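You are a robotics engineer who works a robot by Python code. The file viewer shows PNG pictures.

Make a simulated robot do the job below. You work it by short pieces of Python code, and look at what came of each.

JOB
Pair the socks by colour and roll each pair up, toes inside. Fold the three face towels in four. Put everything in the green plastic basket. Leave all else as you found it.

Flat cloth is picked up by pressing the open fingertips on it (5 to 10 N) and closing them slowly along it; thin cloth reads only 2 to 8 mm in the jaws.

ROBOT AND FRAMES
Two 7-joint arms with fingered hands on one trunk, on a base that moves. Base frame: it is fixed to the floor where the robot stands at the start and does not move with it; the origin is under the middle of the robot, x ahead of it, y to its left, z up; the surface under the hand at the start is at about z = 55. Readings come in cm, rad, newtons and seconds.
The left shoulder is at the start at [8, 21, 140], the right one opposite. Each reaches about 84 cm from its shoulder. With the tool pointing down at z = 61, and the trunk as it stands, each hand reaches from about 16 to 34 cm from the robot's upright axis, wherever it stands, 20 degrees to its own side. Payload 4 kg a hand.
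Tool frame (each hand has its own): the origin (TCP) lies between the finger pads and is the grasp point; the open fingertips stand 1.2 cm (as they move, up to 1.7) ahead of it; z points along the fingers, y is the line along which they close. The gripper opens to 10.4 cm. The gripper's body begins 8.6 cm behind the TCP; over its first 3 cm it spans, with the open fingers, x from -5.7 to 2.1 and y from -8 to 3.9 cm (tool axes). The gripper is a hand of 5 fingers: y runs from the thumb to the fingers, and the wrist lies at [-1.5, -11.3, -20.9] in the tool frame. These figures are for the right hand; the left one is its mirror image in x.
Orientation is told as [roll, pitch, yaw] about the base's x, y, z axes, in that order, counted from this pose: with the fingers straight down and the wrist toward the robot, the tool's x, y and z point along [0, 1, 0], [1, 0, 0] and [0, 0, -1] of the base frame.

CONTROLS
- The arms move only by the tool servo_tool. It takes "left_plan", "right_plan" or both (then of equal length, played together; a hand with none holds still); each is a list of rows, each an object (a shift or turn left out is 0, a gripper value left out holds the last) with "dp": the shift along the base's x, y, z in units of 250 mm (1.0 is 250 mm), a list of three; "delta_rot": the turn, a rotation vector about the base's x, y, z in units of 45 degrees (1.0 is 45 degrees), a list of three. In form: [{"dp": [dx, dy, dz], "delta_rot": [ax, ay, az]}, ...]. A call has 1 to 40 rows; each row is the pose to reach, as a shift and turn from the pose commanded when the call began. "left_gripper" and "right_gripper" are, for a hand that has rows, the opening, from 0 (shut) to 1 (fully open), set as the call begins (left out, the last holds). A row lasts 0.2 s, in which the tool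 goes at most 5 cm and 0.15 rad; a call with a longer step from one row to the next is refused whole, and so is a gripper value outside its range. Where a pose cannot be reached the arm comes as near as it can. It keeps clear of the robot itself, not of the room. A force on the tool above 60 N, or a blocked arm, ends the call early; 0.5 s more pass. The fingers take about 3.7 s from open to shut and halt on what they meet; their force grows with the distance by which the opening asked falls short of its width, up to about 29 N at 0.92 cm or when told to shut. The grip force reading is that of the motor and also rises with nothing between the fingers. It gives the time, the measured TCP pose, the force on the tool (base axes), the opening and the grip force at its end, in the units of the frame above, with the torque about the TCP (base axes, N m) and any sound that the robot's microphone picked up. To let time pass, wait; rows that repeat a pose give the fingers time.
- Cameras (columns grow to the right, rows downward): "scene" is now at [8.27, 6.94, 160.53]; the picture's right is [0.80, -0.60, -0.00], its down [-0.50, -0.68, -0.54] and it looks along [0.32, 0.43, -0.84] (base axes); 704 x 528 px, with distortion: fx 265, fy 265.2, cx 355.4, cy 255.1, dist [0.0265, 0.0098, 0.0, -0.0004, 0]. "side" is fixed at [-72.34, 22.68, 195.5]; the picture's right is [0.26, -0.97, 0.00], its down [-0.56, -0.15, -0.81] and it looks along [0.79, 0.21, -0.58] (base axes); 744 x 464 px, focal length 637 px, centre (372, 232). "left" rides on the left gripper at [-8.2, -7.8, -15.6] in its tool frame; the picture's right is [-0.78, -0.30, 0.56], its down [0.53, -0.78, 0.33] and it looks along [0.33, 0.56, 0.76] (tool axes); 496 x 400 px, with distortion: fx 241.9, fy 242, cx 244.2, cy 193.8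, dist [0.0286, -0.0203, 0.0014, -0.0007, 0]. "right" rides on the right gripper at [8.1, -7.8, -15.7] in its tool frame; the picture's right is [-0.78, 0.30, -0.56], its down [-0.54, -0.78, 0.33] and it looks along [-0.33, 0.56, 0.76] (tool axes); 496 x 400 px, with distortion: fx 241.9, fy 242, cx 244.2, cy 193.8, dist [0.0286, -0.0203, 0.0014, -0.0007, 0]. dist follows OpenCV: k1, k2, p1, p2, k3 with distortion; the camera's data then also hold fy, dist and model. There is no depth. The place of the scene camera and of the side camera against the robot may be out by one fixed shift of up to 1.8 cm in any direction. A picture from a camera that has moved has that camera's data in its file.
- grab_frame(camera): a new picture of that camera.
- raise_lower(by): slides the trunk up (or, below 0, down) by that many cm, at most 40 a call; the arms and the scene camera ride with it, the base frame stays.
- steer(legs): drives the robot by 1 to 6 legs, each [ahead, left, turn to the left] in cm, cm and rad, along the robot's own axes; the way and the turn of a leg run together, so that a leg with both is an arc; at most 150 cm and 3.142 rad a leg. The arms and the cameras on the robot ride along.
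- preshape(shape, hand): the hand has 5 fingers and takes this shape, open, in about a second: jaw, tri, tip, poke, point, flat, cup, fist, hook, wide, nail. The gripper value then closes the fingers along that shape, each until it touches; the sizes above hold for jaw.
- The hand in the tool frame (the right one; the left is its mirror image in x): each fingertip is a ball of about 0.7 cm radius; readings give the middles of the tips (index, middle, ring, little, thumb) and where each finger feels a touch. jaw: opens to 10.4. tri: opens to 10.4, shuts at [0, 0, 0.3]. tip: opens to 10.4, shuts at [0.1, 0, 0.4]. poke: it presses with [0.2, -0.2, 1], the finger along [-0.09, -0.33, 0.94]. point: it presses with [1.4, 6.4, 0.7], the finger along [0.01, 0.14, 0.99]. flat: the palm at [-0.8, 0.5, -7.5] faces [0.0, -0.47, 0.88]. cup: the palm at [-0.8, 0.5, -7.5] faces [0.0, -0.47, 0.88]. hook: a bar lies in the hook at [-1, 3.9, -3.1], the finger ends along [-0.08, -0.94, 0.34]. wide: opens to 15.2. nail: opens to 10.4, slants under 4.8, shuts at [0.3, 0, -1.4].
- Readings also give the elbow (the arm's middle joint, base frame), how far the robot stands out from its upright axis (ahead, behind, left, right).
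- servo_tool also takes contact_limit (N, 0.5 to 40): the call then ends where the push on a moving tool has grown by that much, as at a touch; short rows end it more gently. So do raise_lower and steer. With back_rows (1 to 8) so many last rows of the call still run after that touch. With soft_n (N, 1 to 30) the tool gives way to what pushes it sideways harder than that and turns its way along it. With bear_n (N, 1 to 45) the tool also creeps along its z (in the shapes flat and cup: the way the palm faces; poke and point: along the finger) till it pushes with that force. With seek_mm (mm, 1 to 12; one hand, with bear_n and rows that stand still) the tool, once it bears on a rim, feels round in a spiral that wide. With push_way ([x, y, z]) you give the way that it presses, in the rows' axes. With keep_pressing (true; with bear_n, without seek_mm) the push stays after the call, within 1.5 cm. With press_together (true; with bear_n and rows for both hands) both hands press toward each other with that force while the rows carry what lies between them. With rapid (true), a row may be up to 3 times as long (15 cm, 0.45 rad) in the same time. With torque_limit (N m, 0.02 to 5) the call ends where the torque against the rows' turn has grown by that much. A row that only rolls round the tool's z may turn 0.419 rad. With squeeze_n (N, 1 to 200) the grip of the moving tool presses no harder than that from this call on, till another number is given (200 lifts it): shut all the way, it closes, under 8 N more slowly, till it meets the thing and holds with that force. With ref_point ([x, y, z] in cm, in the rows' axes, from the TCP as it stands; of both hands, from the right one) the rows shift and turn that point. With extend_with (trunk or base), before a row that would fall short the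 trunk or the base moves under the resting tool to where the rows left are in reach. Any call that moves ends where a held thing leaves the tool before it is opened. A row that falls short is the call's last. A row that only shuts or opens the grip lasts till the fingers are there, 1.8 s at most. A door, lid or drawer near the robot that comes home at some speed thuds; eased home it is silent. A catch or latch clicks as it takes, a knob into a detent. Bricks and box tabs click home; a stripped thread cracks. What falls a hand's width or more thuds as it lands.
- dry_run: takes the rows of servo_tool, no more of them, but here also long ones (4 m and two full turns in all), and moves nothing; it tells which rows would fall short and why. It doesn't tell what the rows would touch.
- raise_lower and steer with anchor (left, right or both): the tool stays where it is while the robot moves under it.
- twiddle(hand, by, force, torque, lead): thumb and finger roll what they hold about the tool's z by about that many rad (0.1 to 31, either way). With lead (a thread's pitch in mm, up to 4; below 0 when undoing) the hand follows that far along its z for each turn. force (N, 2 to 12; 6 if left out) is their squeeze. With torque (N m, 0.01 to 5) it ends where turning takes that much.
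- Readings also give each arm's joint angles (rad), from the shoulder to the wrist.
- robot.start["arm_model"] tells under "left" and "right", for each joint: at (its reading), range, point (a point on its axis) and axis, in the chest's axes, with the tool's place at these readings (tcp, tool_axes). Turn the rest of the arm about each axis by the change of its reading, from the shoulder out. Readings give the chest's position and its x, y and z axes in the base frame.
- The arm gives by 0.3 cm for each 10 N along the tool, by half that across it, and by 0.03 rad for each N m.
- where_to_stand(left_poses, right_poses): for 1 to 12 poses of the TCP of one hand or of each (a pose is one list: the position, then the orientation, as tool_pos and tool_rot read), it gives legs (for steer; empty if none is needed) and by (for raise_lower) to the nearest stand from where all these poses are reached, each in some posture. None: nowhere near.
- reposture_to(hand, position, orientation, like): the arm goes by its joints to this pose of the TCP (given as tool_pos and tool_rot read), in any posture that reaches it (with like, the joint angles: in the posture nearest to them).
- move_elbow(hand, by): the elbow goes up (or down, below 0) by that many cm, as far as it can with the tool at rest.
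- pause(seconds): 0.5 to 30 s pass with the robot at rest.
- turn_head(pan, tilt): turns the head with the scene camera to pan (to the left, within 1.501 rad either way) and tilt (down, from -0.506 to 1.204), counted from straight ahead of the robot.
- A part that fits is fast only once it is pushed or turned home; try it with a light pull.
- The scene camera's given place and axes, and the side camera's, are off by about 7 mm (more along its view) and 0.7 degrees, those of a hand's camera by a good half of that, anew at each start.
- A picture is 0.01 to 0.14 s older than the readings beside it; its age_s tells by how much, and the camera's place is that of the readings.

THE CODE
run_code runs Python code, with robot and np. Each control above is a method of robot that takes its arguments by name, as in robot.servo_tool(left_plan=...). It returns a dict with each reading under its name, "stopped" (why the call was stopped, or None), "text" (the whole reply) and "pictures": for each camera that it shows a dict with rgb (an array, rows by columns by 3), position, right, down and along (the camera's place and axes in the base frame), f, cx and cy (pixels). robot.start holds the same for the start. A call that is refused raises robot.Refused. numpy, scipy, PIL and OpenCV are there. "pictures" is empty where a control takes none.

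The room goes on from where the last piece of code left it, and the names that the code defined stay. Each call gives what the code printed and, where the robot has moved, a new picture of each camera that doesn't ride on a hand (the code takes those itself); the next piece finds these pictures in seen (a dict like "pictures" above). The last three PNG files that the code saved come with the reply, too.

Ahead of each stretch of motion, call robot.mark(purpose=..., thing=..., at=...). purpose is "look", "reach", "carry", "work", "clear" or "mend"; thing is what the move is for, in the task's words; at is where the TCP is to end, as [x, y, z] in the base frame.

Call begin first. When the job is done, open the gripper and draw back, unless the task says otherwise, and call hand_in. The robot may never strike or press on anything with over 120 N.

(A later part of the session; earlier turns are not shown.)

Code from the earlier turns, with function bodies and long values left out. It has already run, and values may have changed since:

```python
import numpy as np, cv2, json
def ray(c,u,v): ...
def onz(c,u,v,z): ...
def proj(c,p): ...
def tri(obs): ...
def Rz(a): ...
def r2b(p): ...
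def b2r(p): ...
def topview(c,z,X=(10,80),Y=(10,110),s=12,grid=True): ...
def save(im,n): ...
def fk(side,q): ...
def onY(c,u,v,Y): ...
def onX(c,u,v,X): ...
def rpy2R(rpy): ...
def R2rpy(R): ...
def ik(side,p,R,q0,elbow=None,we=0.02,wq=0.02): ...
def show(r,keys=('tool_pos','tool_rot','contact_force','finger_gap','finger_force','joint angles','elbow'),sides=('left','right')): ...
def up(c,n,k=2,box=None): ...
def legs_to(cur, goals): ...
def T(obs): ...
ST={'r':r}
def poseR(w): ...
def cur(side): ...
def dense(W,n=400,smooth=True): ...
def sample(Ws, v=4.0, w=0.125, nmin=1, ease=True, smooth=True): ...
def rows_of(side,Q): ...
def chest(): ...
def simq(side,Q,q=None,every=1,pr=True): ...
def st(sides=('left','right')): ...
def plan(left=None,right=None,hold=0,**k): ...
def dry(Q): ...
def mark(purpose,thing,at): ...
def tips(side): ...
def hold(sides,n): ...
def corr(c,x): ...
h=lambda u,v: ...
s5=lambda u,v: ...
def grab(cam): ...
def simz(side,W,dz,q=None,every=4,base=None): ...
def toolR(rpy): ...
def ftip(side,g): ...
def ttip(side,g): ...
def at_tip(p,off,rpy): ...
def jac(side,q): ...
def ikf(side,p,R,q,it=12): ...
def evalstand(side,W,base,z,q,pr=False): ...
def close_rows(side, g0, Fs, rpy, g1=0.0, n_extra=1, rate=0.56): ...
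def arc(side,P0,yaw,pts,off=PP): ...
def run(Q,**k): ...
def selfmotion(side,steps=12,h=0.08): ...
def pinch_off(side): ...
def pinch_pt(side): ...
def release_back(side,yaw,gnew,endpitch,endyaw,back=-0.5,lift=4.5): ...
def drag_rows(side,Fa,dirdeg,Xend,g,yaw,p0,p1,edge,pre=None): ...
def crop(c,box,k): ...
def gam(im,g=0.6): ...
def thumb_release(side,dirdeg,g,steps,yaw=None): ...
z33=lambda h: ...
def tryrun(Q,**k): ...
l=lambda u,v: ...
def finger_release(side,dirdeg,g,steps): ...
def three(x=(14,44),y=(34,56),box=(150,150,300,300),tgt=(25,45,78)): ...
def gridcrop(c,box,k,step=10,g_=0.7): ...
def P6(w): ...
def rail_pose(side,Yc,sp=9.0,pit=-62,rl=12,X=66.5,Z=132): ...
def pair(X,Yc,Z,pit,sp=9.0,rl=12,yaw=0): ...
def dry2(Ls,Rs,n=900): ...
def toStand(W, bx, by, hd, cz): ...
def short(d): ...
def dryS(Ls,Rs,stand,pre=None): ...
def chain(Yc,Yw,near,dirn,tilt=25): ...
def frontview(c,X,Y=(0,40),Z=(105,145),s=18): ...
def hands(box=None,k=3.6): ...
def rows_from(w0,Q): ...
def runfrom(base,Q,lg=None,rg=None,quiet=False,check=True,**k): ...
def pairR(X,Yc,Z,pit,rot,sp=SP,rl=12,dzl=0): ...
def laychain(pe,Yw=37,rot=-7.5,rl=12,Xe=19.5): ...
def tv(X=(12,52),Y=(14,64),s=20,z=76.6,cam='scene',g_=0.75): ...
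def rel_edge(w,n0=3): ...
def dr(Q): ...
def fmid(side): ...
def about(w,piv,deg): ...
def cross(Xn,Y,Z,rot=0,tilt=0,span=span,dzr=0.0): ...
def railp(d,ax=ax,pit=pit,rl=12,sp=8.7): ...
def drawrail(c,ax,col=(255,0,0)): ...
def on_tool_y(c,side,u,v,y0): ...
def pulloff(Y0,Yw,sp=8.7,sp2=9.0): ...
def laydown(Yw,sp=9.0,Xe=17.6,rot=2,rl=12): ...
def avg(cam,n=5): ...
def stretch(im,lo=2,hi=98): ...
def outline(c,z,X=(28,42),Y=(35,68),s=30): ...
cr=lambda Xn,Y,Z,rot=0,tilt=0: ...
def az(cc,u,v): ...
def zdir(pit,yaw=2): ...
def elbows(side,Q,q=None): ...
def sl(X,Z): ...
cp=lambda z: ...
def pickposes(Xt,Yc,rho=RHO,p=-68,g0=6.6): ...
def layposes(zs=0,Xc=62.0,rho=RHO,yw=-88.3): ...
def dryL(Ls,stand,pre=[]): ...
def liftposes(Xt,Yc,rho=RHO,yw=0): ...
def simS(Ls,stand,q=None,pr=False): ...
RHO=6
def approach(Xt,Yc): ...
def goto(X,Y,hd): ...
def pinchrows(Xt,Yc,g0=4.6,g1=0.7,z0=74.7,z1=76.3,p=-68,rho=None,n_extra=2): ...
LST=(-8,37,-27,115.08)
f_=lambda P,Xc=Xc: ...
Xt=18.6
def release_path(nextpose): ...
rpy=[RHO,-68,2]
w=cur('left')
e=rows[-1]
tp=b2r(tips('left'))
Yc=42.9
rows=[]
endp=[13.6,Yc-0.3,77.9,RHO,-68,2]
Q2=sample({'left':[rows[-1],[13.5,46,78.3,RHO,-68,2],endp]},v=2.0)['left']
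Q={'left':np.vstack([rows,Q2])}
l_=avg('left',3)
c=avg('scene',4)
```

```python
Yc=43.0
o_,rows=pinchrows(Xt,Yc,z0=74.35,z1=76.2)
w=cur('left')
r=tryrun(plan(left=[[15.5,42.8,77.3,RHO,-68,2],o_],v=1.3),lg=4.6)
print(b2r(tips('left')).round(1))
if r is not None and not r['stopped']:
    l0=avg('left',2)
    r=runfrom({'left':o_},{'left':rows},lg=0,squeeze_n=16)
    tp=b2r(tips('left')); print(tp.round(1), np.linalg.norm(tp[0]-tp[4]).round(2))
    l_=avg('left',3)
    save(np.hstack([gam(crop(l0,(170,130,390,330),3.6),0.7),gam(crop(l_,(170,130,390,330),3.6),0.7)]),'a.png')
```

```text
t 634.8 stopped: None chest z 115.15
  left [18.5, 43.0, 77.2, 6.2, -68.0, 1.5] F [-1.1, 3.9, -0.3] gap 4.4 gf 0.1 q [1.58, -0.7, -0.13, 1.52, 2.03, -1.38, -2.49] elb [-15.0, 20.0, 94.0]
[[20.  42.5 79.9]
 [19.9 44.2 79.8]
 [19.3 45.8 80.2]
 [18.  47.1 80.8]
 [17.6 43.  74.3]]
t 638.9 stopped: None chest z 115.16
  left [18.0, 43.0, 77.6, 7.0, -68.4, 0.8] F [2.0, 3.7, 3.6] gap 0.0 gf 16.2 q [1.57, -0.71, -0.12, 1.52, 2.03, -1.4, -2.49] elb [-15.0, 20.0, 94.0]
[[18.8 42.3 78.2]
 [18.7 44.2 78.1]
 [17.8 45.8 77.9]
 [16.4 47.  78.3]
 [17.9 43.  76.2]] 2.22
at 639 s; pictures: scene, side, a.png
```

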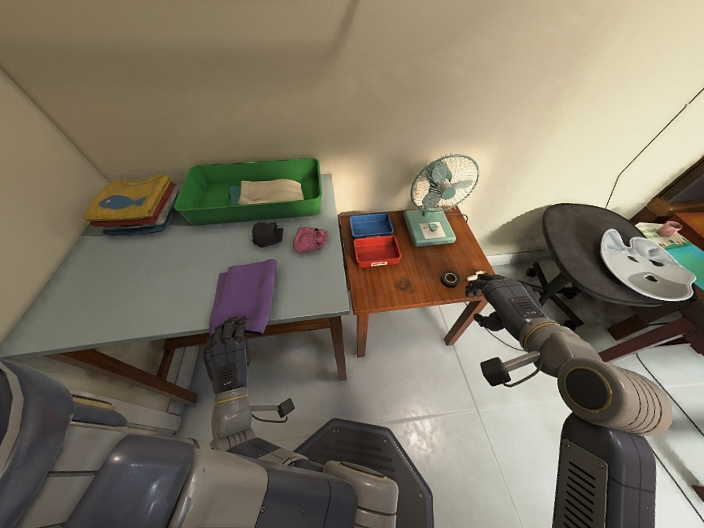

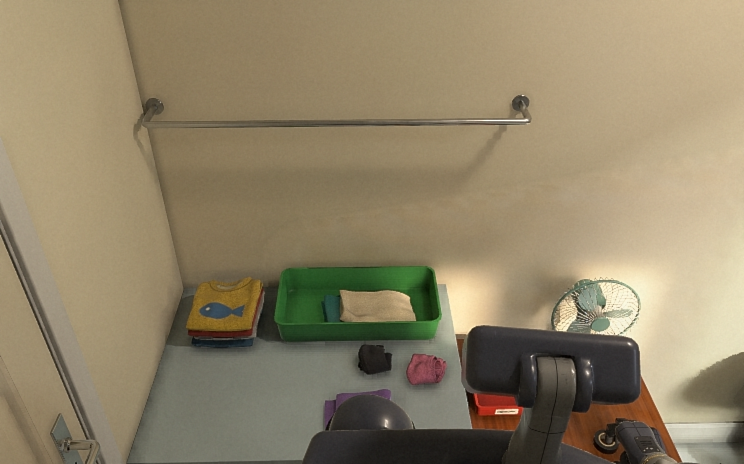

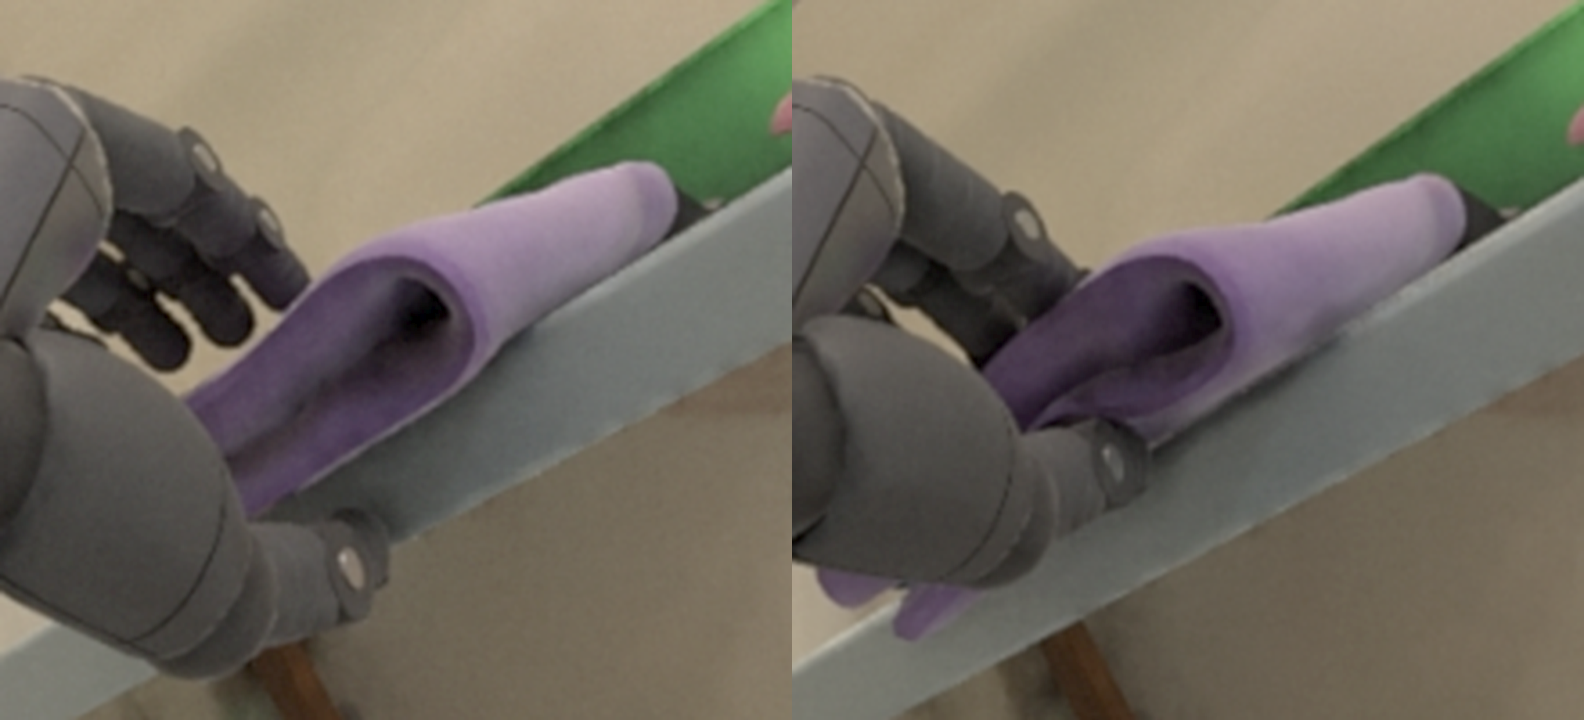

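```python
mark('carry','purple face towel',[62.5,46.9,83])
p1=toStand([[58,36,106.5,6,-24,-58]],*LST)[0]; print(np.round(p1,1))
W=[[Xt-0.4,Yc,80.5,6,-63,2],[Xt+1.2,Yc,86,6,-52,2],[Xt+6,Yc,92.5,6,-38,1],[Xt+11,Yc,96.5,6,-28,0],[Xt+13,Yc,100,6,-23,-2]]
r=tryrun(plan(left=W,v=1.8),lg=0,squeeze_n=16)
tp=b2r(tips('left')); d_=np.linalg.norm(tp[0]-tp[4]); print(tp.round(1), d_.round(2))
l_=avg('left',3); s_=avg('side',3); c=avg('scene',3)
save(cv2.resize(gam(l_['rgb'],0.7),None,fx=2,fy=2,interpolation=cv2.INTER_CUBIC),'a.png')
save(gam(crop(s_,(260,260,480,464),4),0.7),'b.png')
save(gam(crop(c,(100,140,360,380),4),0.7),'c.png')
```

```text
[ 42.7  35.  106.6   6.  -24.  -45.7]
t 643.6 stopped: None chest z 115.14
  left [31.5, 43.1, 99.8, 5.8, -22.5, -1.7] F [1.0, -0.3, -2.8] gap 0.0 gf 6.8 q [1.2, 0.68, -0.97, 2.25, 0.29, -1.56, 0.35] elb [-0.0, 56.0, 91.0]
[[ 32.6  42.5  99.5]
 [ 32.3  44.2  99.7]
 [ 31.4  45.7  99.9]
 [ 31.2  47.1 101.3]
 [ 30.5  43.1  99. ]] 2.26
at 644 s; pictures: scene, side, a.png, b.png, c.png
```

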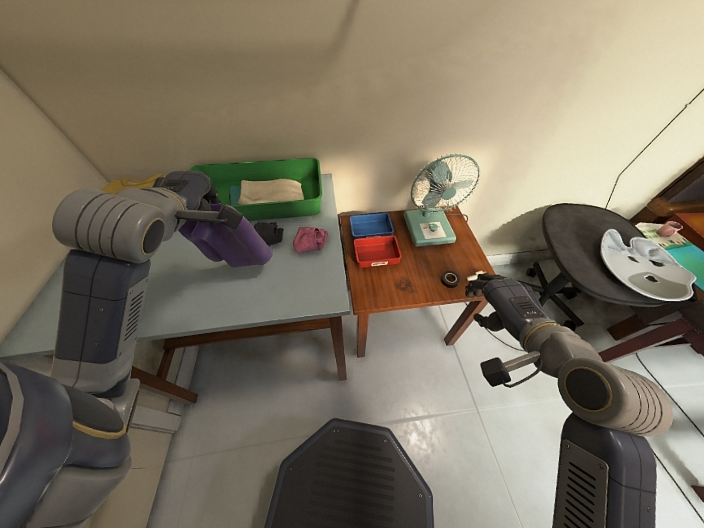

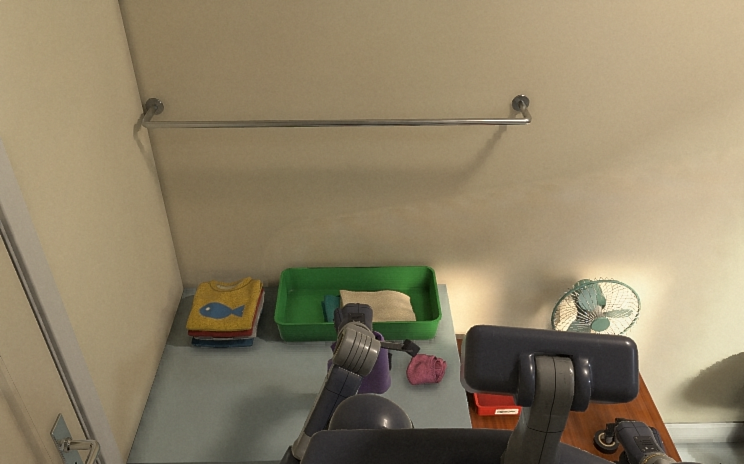

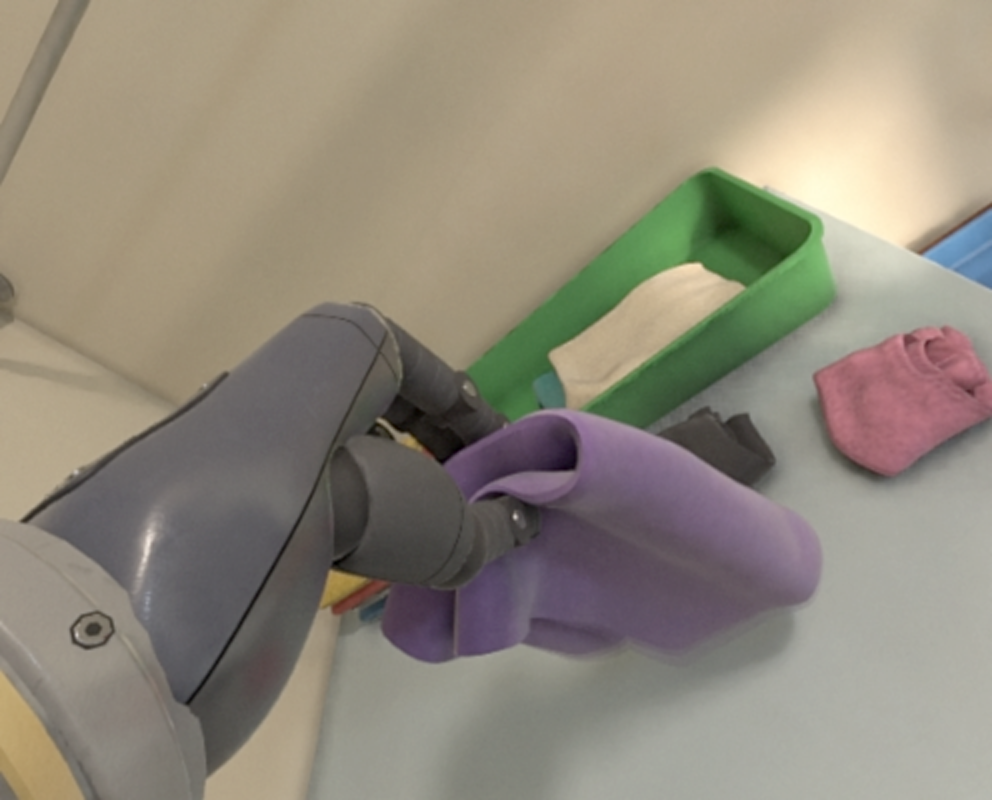

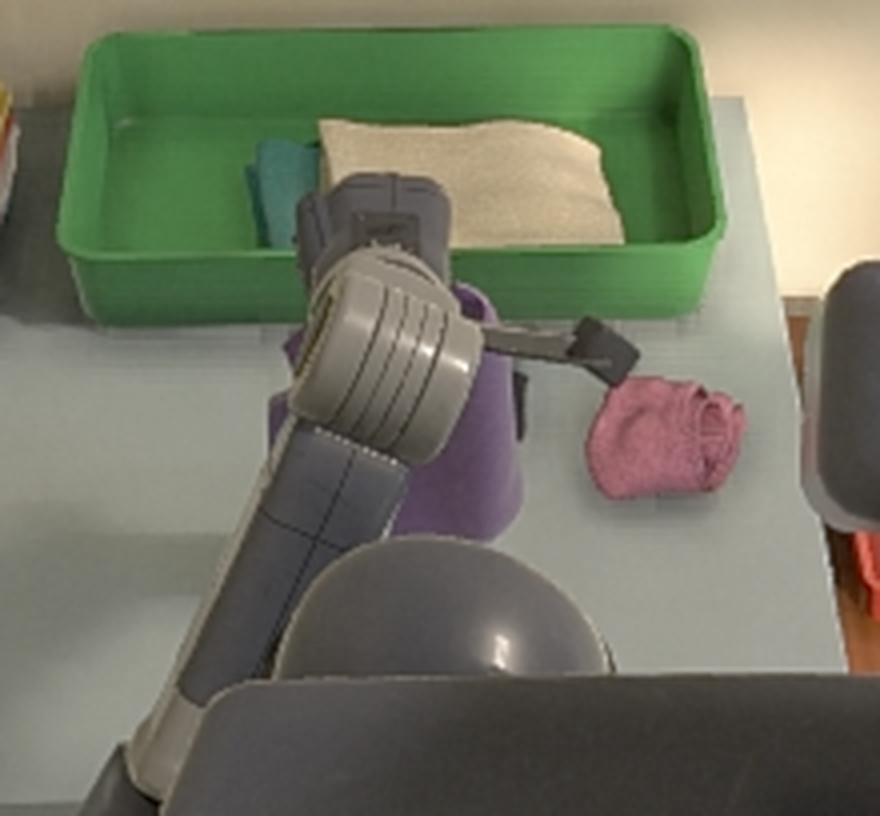

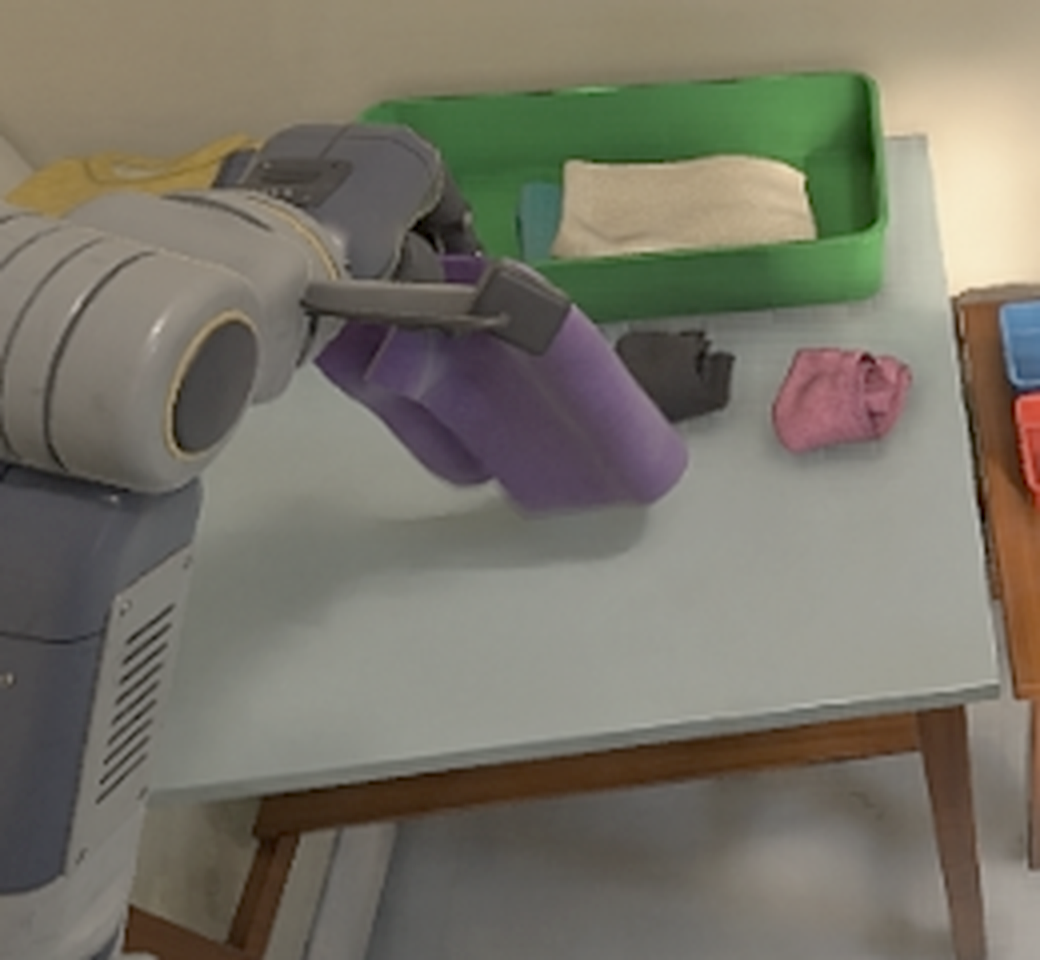

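```python
w0=cur('left'); mid=(w0+np.array(p1))/2; mid[2]=105.2
r=tryrun(plan(left=[mid,p1],v=2.5,w=0.1),lg=0,squeeze_n=16)
tp=b2r(tips('left')); d_=np.linalg.norm(tp[0]-tp[4]); print(d_.round(2))
if r is not None and not r['stopped'] and d_>1.9:
    goto(*LST[:3])
    if not ST['r']['stopped']:
        r=tryrun(plan(left=[[61.8,24,105.5,6,-18,-80],[62.5,18.5,100.3,6,-12,-88.3]],v=2.2,w=0.1),lg=0,squeeze_n=16)
tp=b2r(tips('left')); print(np.linalg.norm(tp[0]-tp[4]).round(2))
l_=avg('left',3); c=avg('scene',3)
save(cv2.resize(gam(l_['rgb'],0.7),None,fx=2,fy=2,interpolation=cv2.INTER_CUBIC),'a.png')
save(gridcrop(c,(200,110,400,290),5,g_=0.7),'c.png')
```

```text
t 648.7 stopped: None chest z 115.15
  left [42.7, 35.0, 106.6, 6.1, -24.2, -45.7] F [-1.8, 1.7, -3.1] gap 0.0 gf 7.2 q [0.93, 1.09, -0.7, 1.59, 1.17, -1.28, -0.34] elb [10.0, 58.0, 100.0]
2.07
base [-8.6 37.2  0. ] -26.7 None
t 653.7 stopped: None chest z 115.16
  left [62.5, 18.5, 100.3, 6.0, -12.0, -88.6] F [-0.3, 0.4, -0.9] gap 0.0 gf 7.2 q [0.32, 1.41, -0.71, 0.59, 1.4, -1.3, -1.04] elb [37.0, 50.0, 109.0]
2.11
at 654 s; pictures: scene, side, a.png, c.png
```

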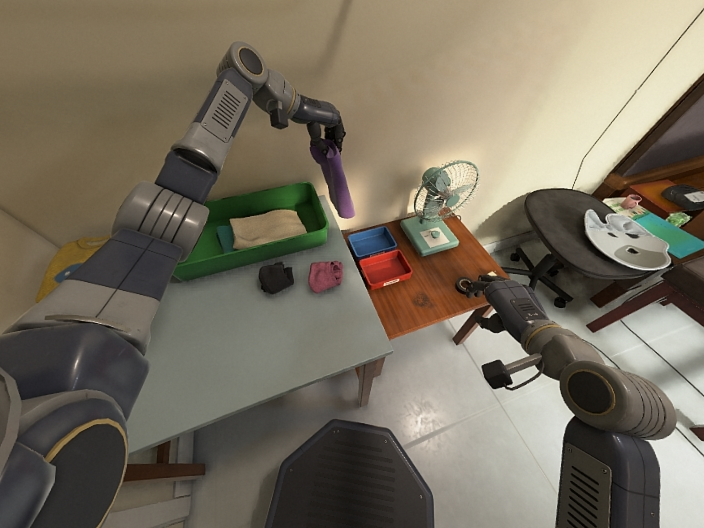

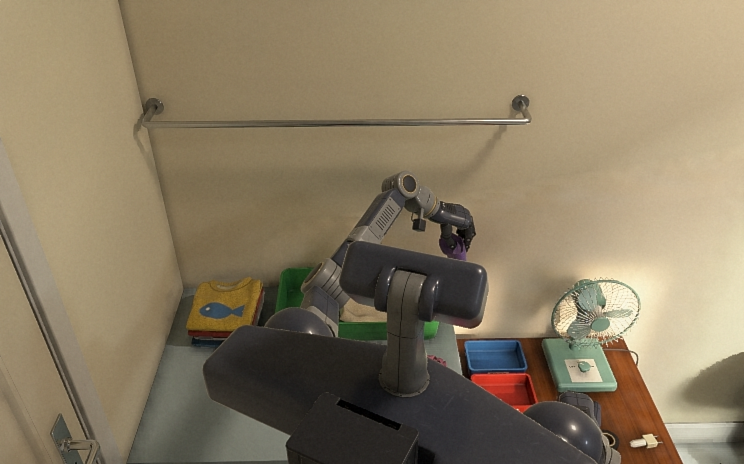

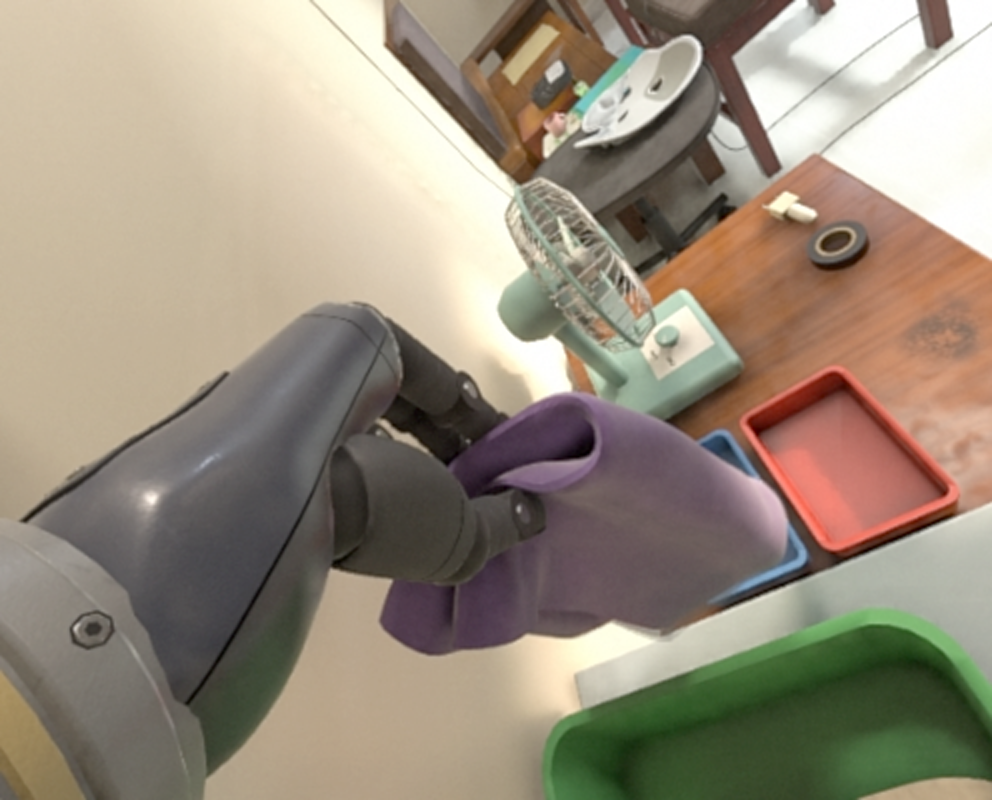

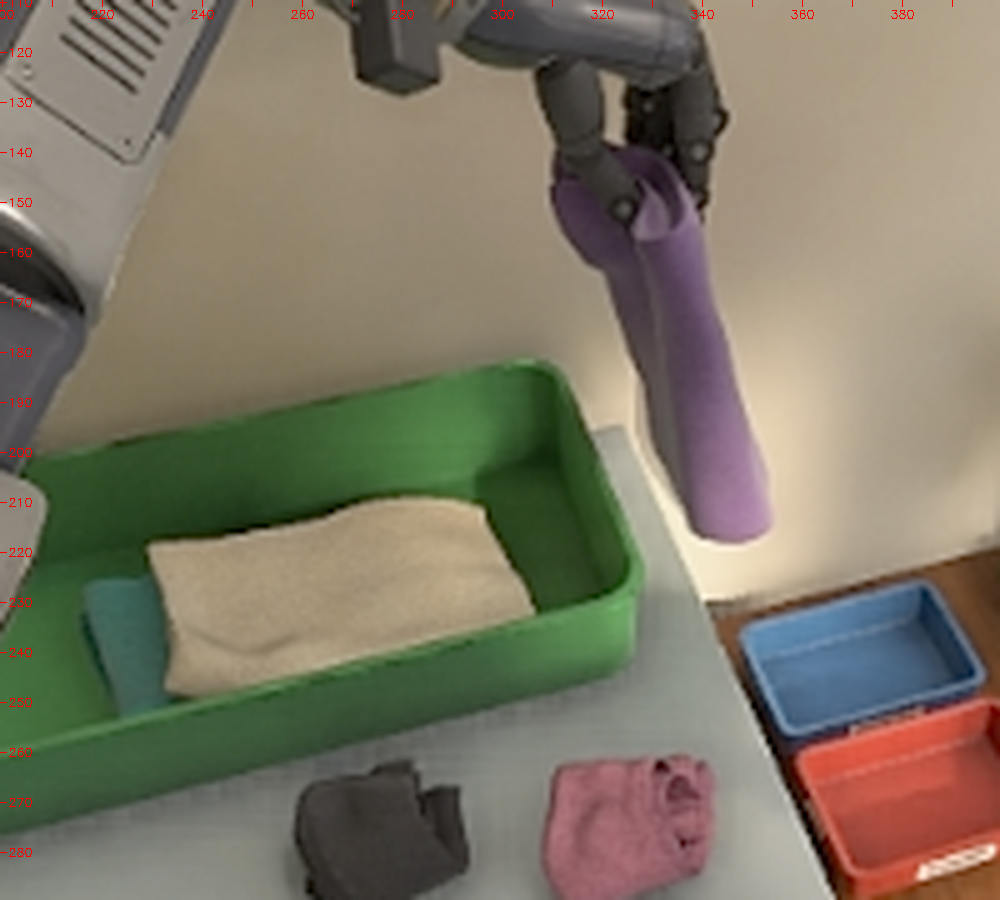

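```python
print(T([(l_,392,268),(c,347,216.5)]))
for z in (81,82,83,84):
    print(z,[b2r(onz(l_,u,v,z)).round(1) for u,v in ((392,268),(333,316),(310,311),(285,318))])
print(T([(l_,300,222),(c,332,157)]))
```

```text
(array([57.2, 17.3, 81.4]), [0.4, 0.4])
81 [array([57.3, 17.5, 81. ]), array([66.2, 20.1, 81. ]), array([69.1, 18.6, 81. ]), array([73.2, 18.3, 81. ])]
82 [array([57.1, 17.9, 82. ]), array([65.8, 20.4, 82. ]), array([68.5, 18.9, 82. ]), array([72.6, 18.6, 82. ])]
83 [array([57. , 18.2, 83. ]), array([65.3, 20.6, 83. ]), array([68. , 19.2, 83. ]), array([71.9, 18.9, 83. ])]
84 [array([56.8, 18.6, 84. ]), array([64.9, 20.9, 84. ]), array([67.5, 19.5, 84. ]), array([71.3, 19.2, 84. ])]
(array([ 57.7,  19.9, 101. ]), [0.13, 0.13])
at 654 s; pictures: none, as the robot has not moved
```

```python
P1=[(22.5,98.4,-16),(28,96.6,-22),(33,94.6,-28),(37.6,92.6,-32)]
r=tryrun(plan(left=f_(P1,62.4),v=1.7),lg=0,squeeze_n=16)
tp=b2r(tips('left')); print(np.linalg.norm(tp[0]-tp[4]).round(2))
l_=avg('left',3); c=avg('scene',3)
save(cv2.resize(gam(l_['rgb'],0.7),None,fx=2,fy=2,interpolation=cv2.INTER_CUBIC),'a.png')
save(gridcrop(c,(170,130,370,290),5,g_=0.7),'c.png')
```

```text
t 658.5 stopped: None chest z 115.25
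  left [62.3, 37.6, 92.6, 5.7, -32.1, -87.8] F [-2.8, -1.5, -0.4] gap 0.0 gf 7.4 q [0.77, 1.03, -0.54, 0.78, 1.65, -1.45, -1.46] elb [31.0, 61.0, 98.0]
2.15
at 659 s; pictures: scene, side, a.png, c.png
```

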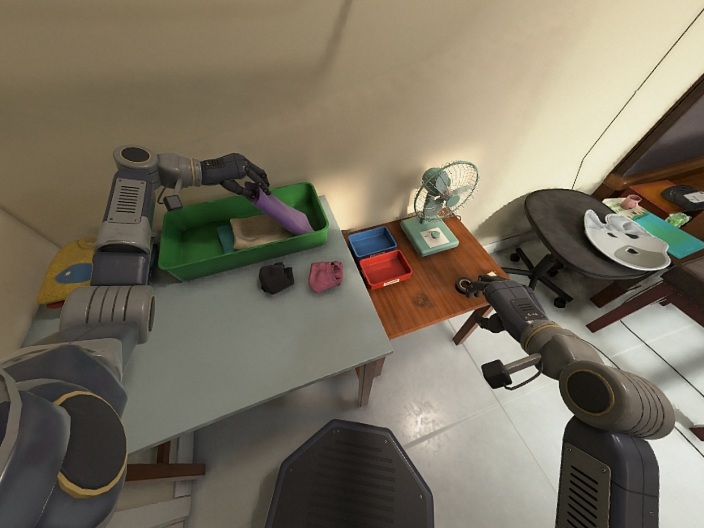

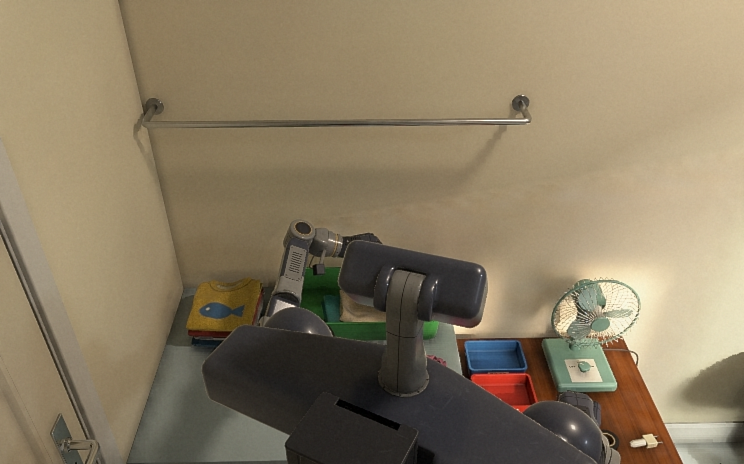

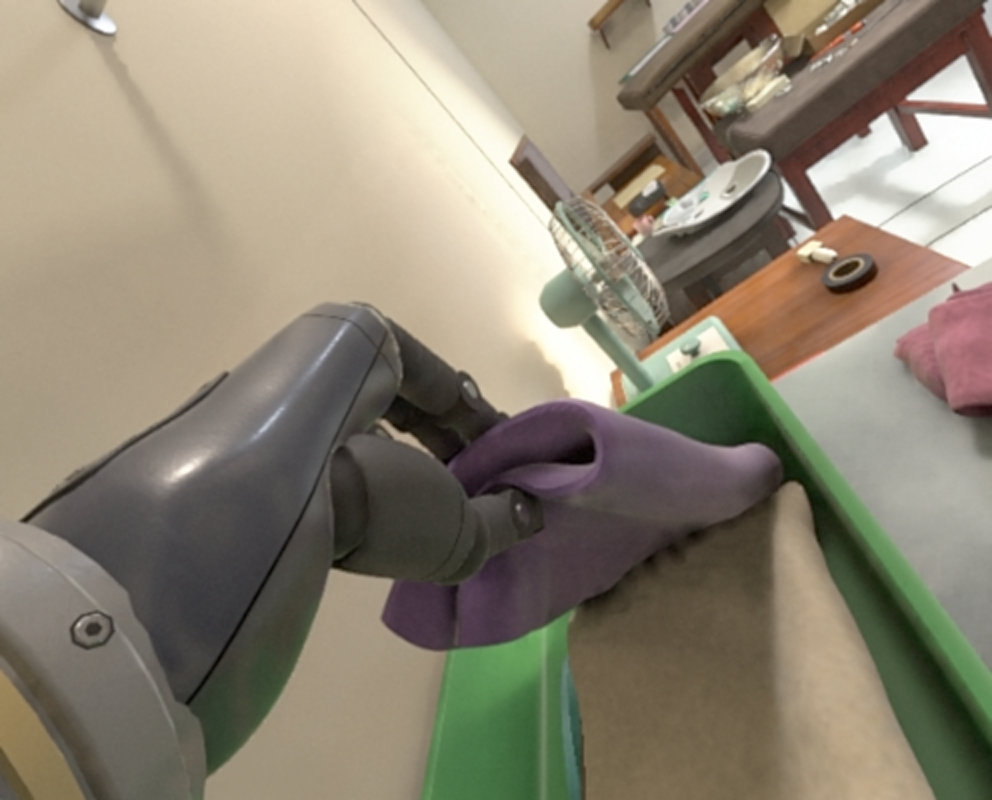

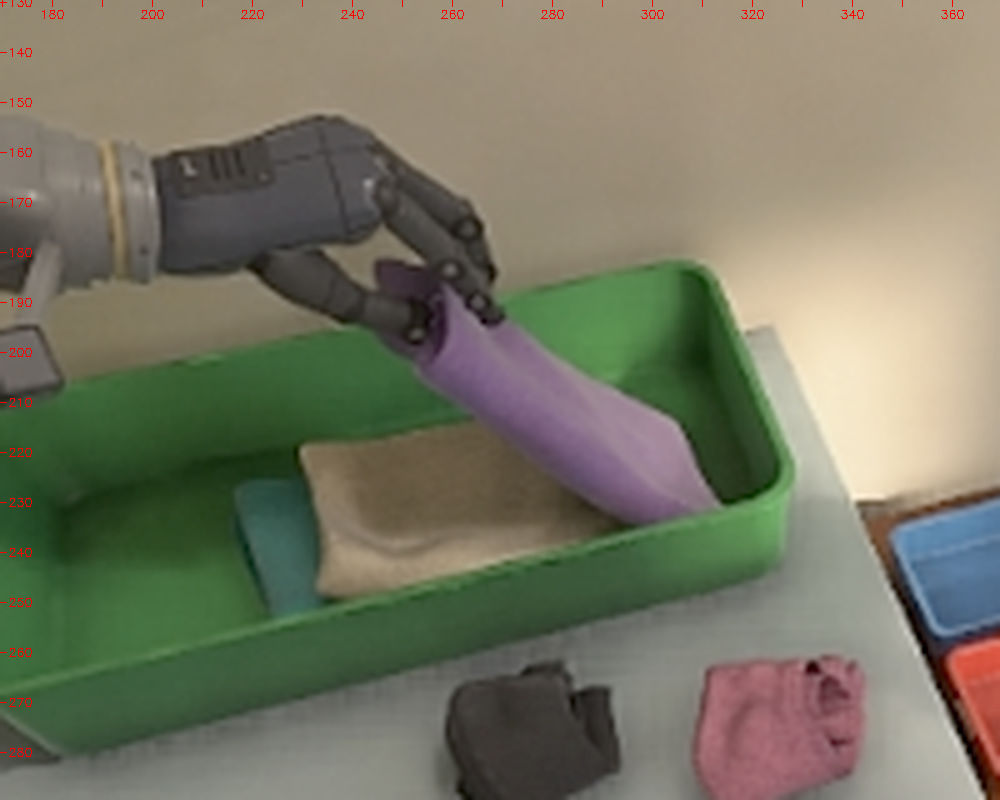

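```python
P2=[(42.2,91.4,-33),(45.2,88.9,-33),(47.0,85.9,-31),(47.7,83.3,-29)]
r=tryrun(plan(left=f_(P2,62.5),v=1.3),lg=0,squeeze_n=16)
tp=b2r(tips('left')); print(tp.round(1),np.linalg.norm(tp[0]-tp[4]).round(2))
l_=avg('left',3); c=avg('scene',3)
save(cv2.resize(gam(l_['rgb'],0.7),None,fx=2,fy=2,interpolation=cv2.INTER_CUBIC),'a.png')
save(topview(c,82.5,X=(45,82),Y=(18,70),s=18),'b.png')
save(gam(crop(c,(140,140,360,300),5),0.7),'c.png')
```

```text
t 661.9 stopped: None chest z 115.25
  left [62.1, 47.8, 83.4, 6.3, -29.1, -88.4] F [-1.9, -1.3, 0.8] gap 0.0 gf 7.0 q [0.86, 1.05, -0.51, 0.42, 1.6, -1.57, -1.84] elb [31.0, 63.0, 99.0]
[[61.6 46.6 83.2]
 [63.3 47.1 83.4]
 [64.8 48.1 83.6]
 [66.1 48.5 84.9]
 [61.8 48.6 82.4]] 2.15
at 662 s; pictures: scene, side, a.png, b.png, c.png
```

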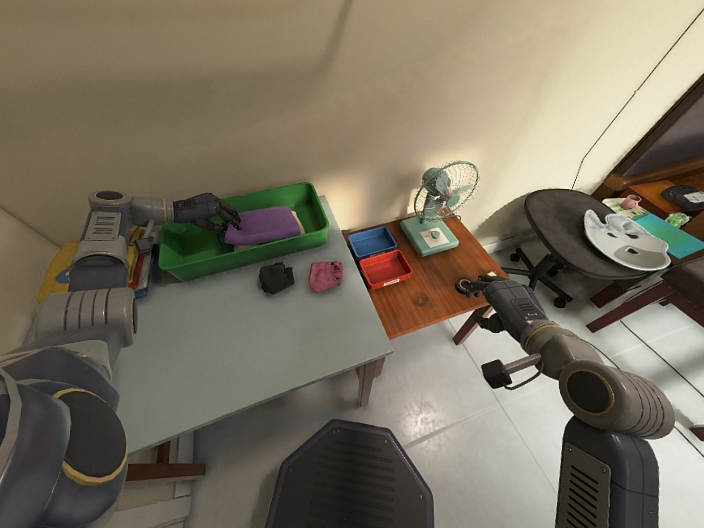

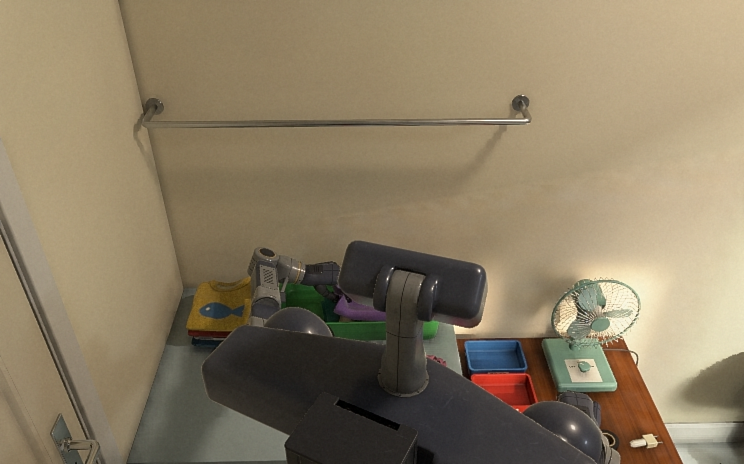

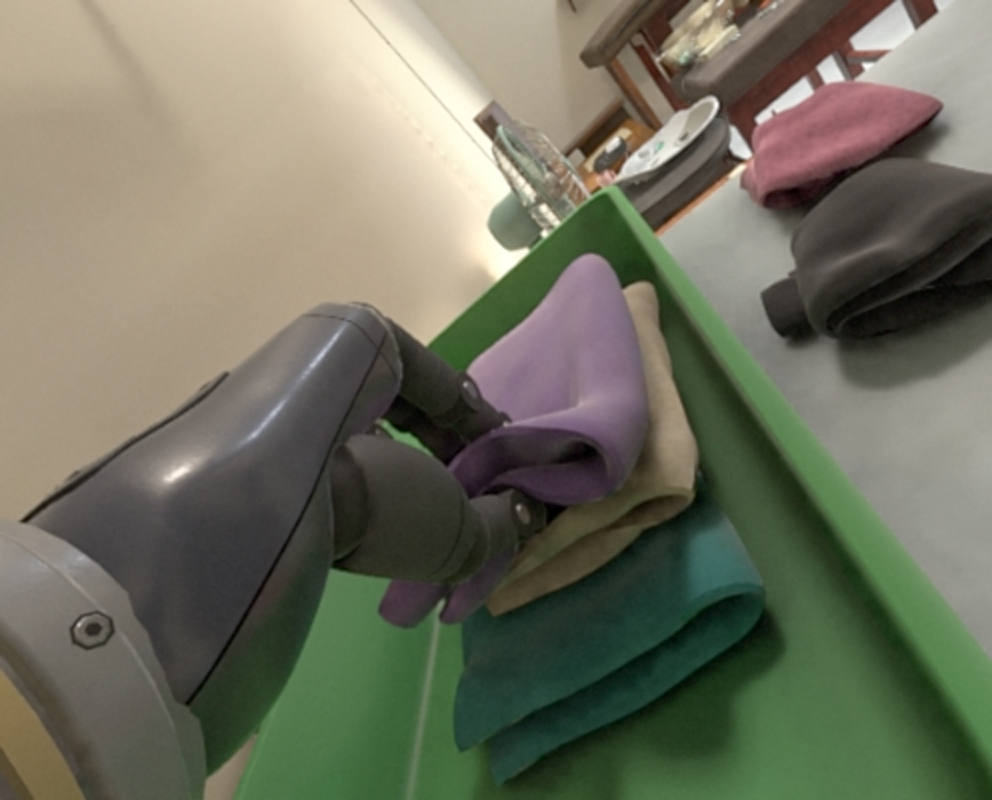

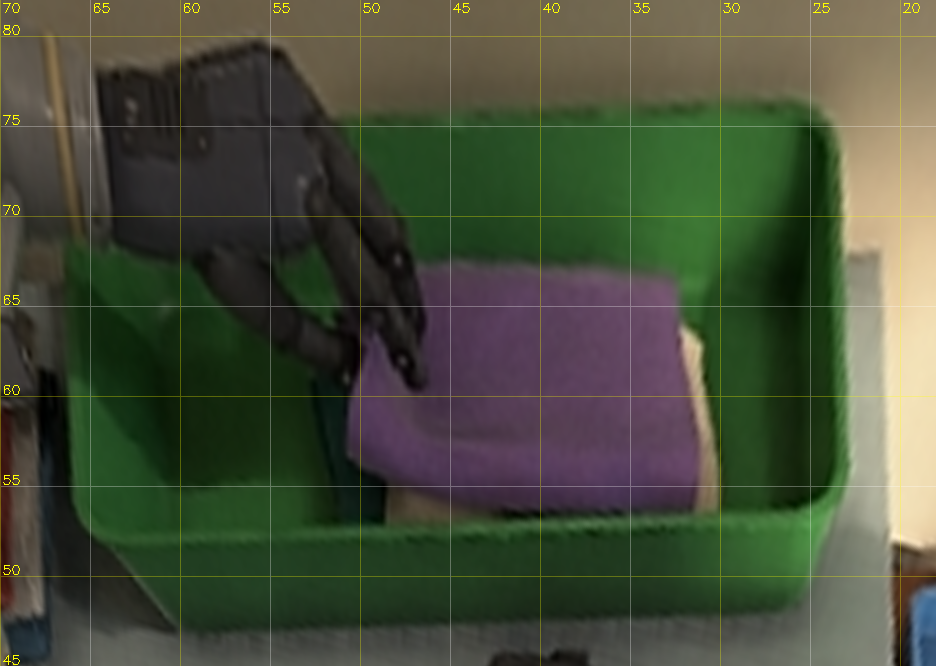

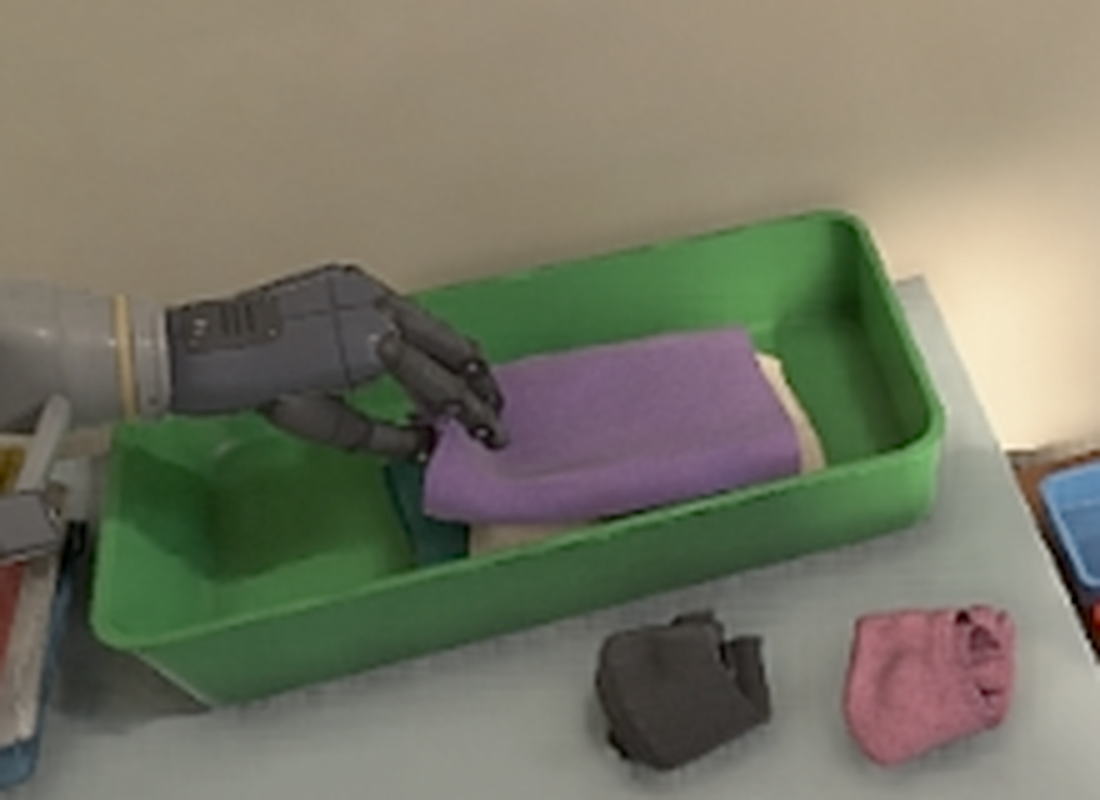

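```python
nxt=[43.0,40.5,89.5,0,-12,0]
w=cur('left')
Q1=np.array([w+np.array(d) for d in [[0,0.1,0.1,0,0.5,0],[0,0.35,0.25,0,1,0],[0,0.7,0.45,0,2,0],[0,1.1,0.7,0,3,0],[0,1.5,1.1,0,4,0],[-0.1,1.9,1.8,0,5,0],[-0.2,2.1,3.0,0,6,0],[-0.4,2.1,5.0,0,8,0]]])
Q2=sample({'left':[Q1[-1],[58.5,49,94.5,5,-18,-72],[50,45.5,95,3,-14,-38],nxt]})['left']
Q={'left':np.vstack([Q1,Q2])}
el,q=elbows('left',Q['left']); print(el[::3].round(0),q.round(2))
mark('clear','purple face towel',nxt)
r=tryrun(Q,lg=9.3)
l_=avg('left',4); c=avg('scene',4); s_=avg('side',4)
save(cv2.resize(gam(l_['rgb'],0.6),None,fx=2,fy=2,interpolation=cv2.INTER_CUBIC),'a.png')
save(gam(topview(c,82.5,X=(35,82),Y=(18,70),s=18),0.7),'b.png')
save(gam(topview(l_,78.5,X=(32,58),Y=(18,50),s=28),0.5),'c.png')
```

```text
[[ 31.  63.  99.]
 [ 31.  64. 100.]
 [ 31.  64. 100.]
 [ 28.  66.  98.]
 [ 23.  66.  93.]
 [ 20.  63.  90.]
 [ 16.  59.  87.]
 [ 13.  56.  86.]] [ 0.87  0.23 -0.98  2.21 -0.27 -1.61  0.52]
t 666.9 stopped: None chest z 115.14
  left [43.0, 40.4, 89.5, 0.1, -12.0, -0.3] F [0.2, -1.7, -0.5] gap 9.37 gf 0.0 q [0.99, 0.29, -1.14, 2.21, -0.24, -1.64, 0.58] elb [14.0, 58.0, 86.0]
at 667 s; pictures: scene, side, a.png, b.png, c.png
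```

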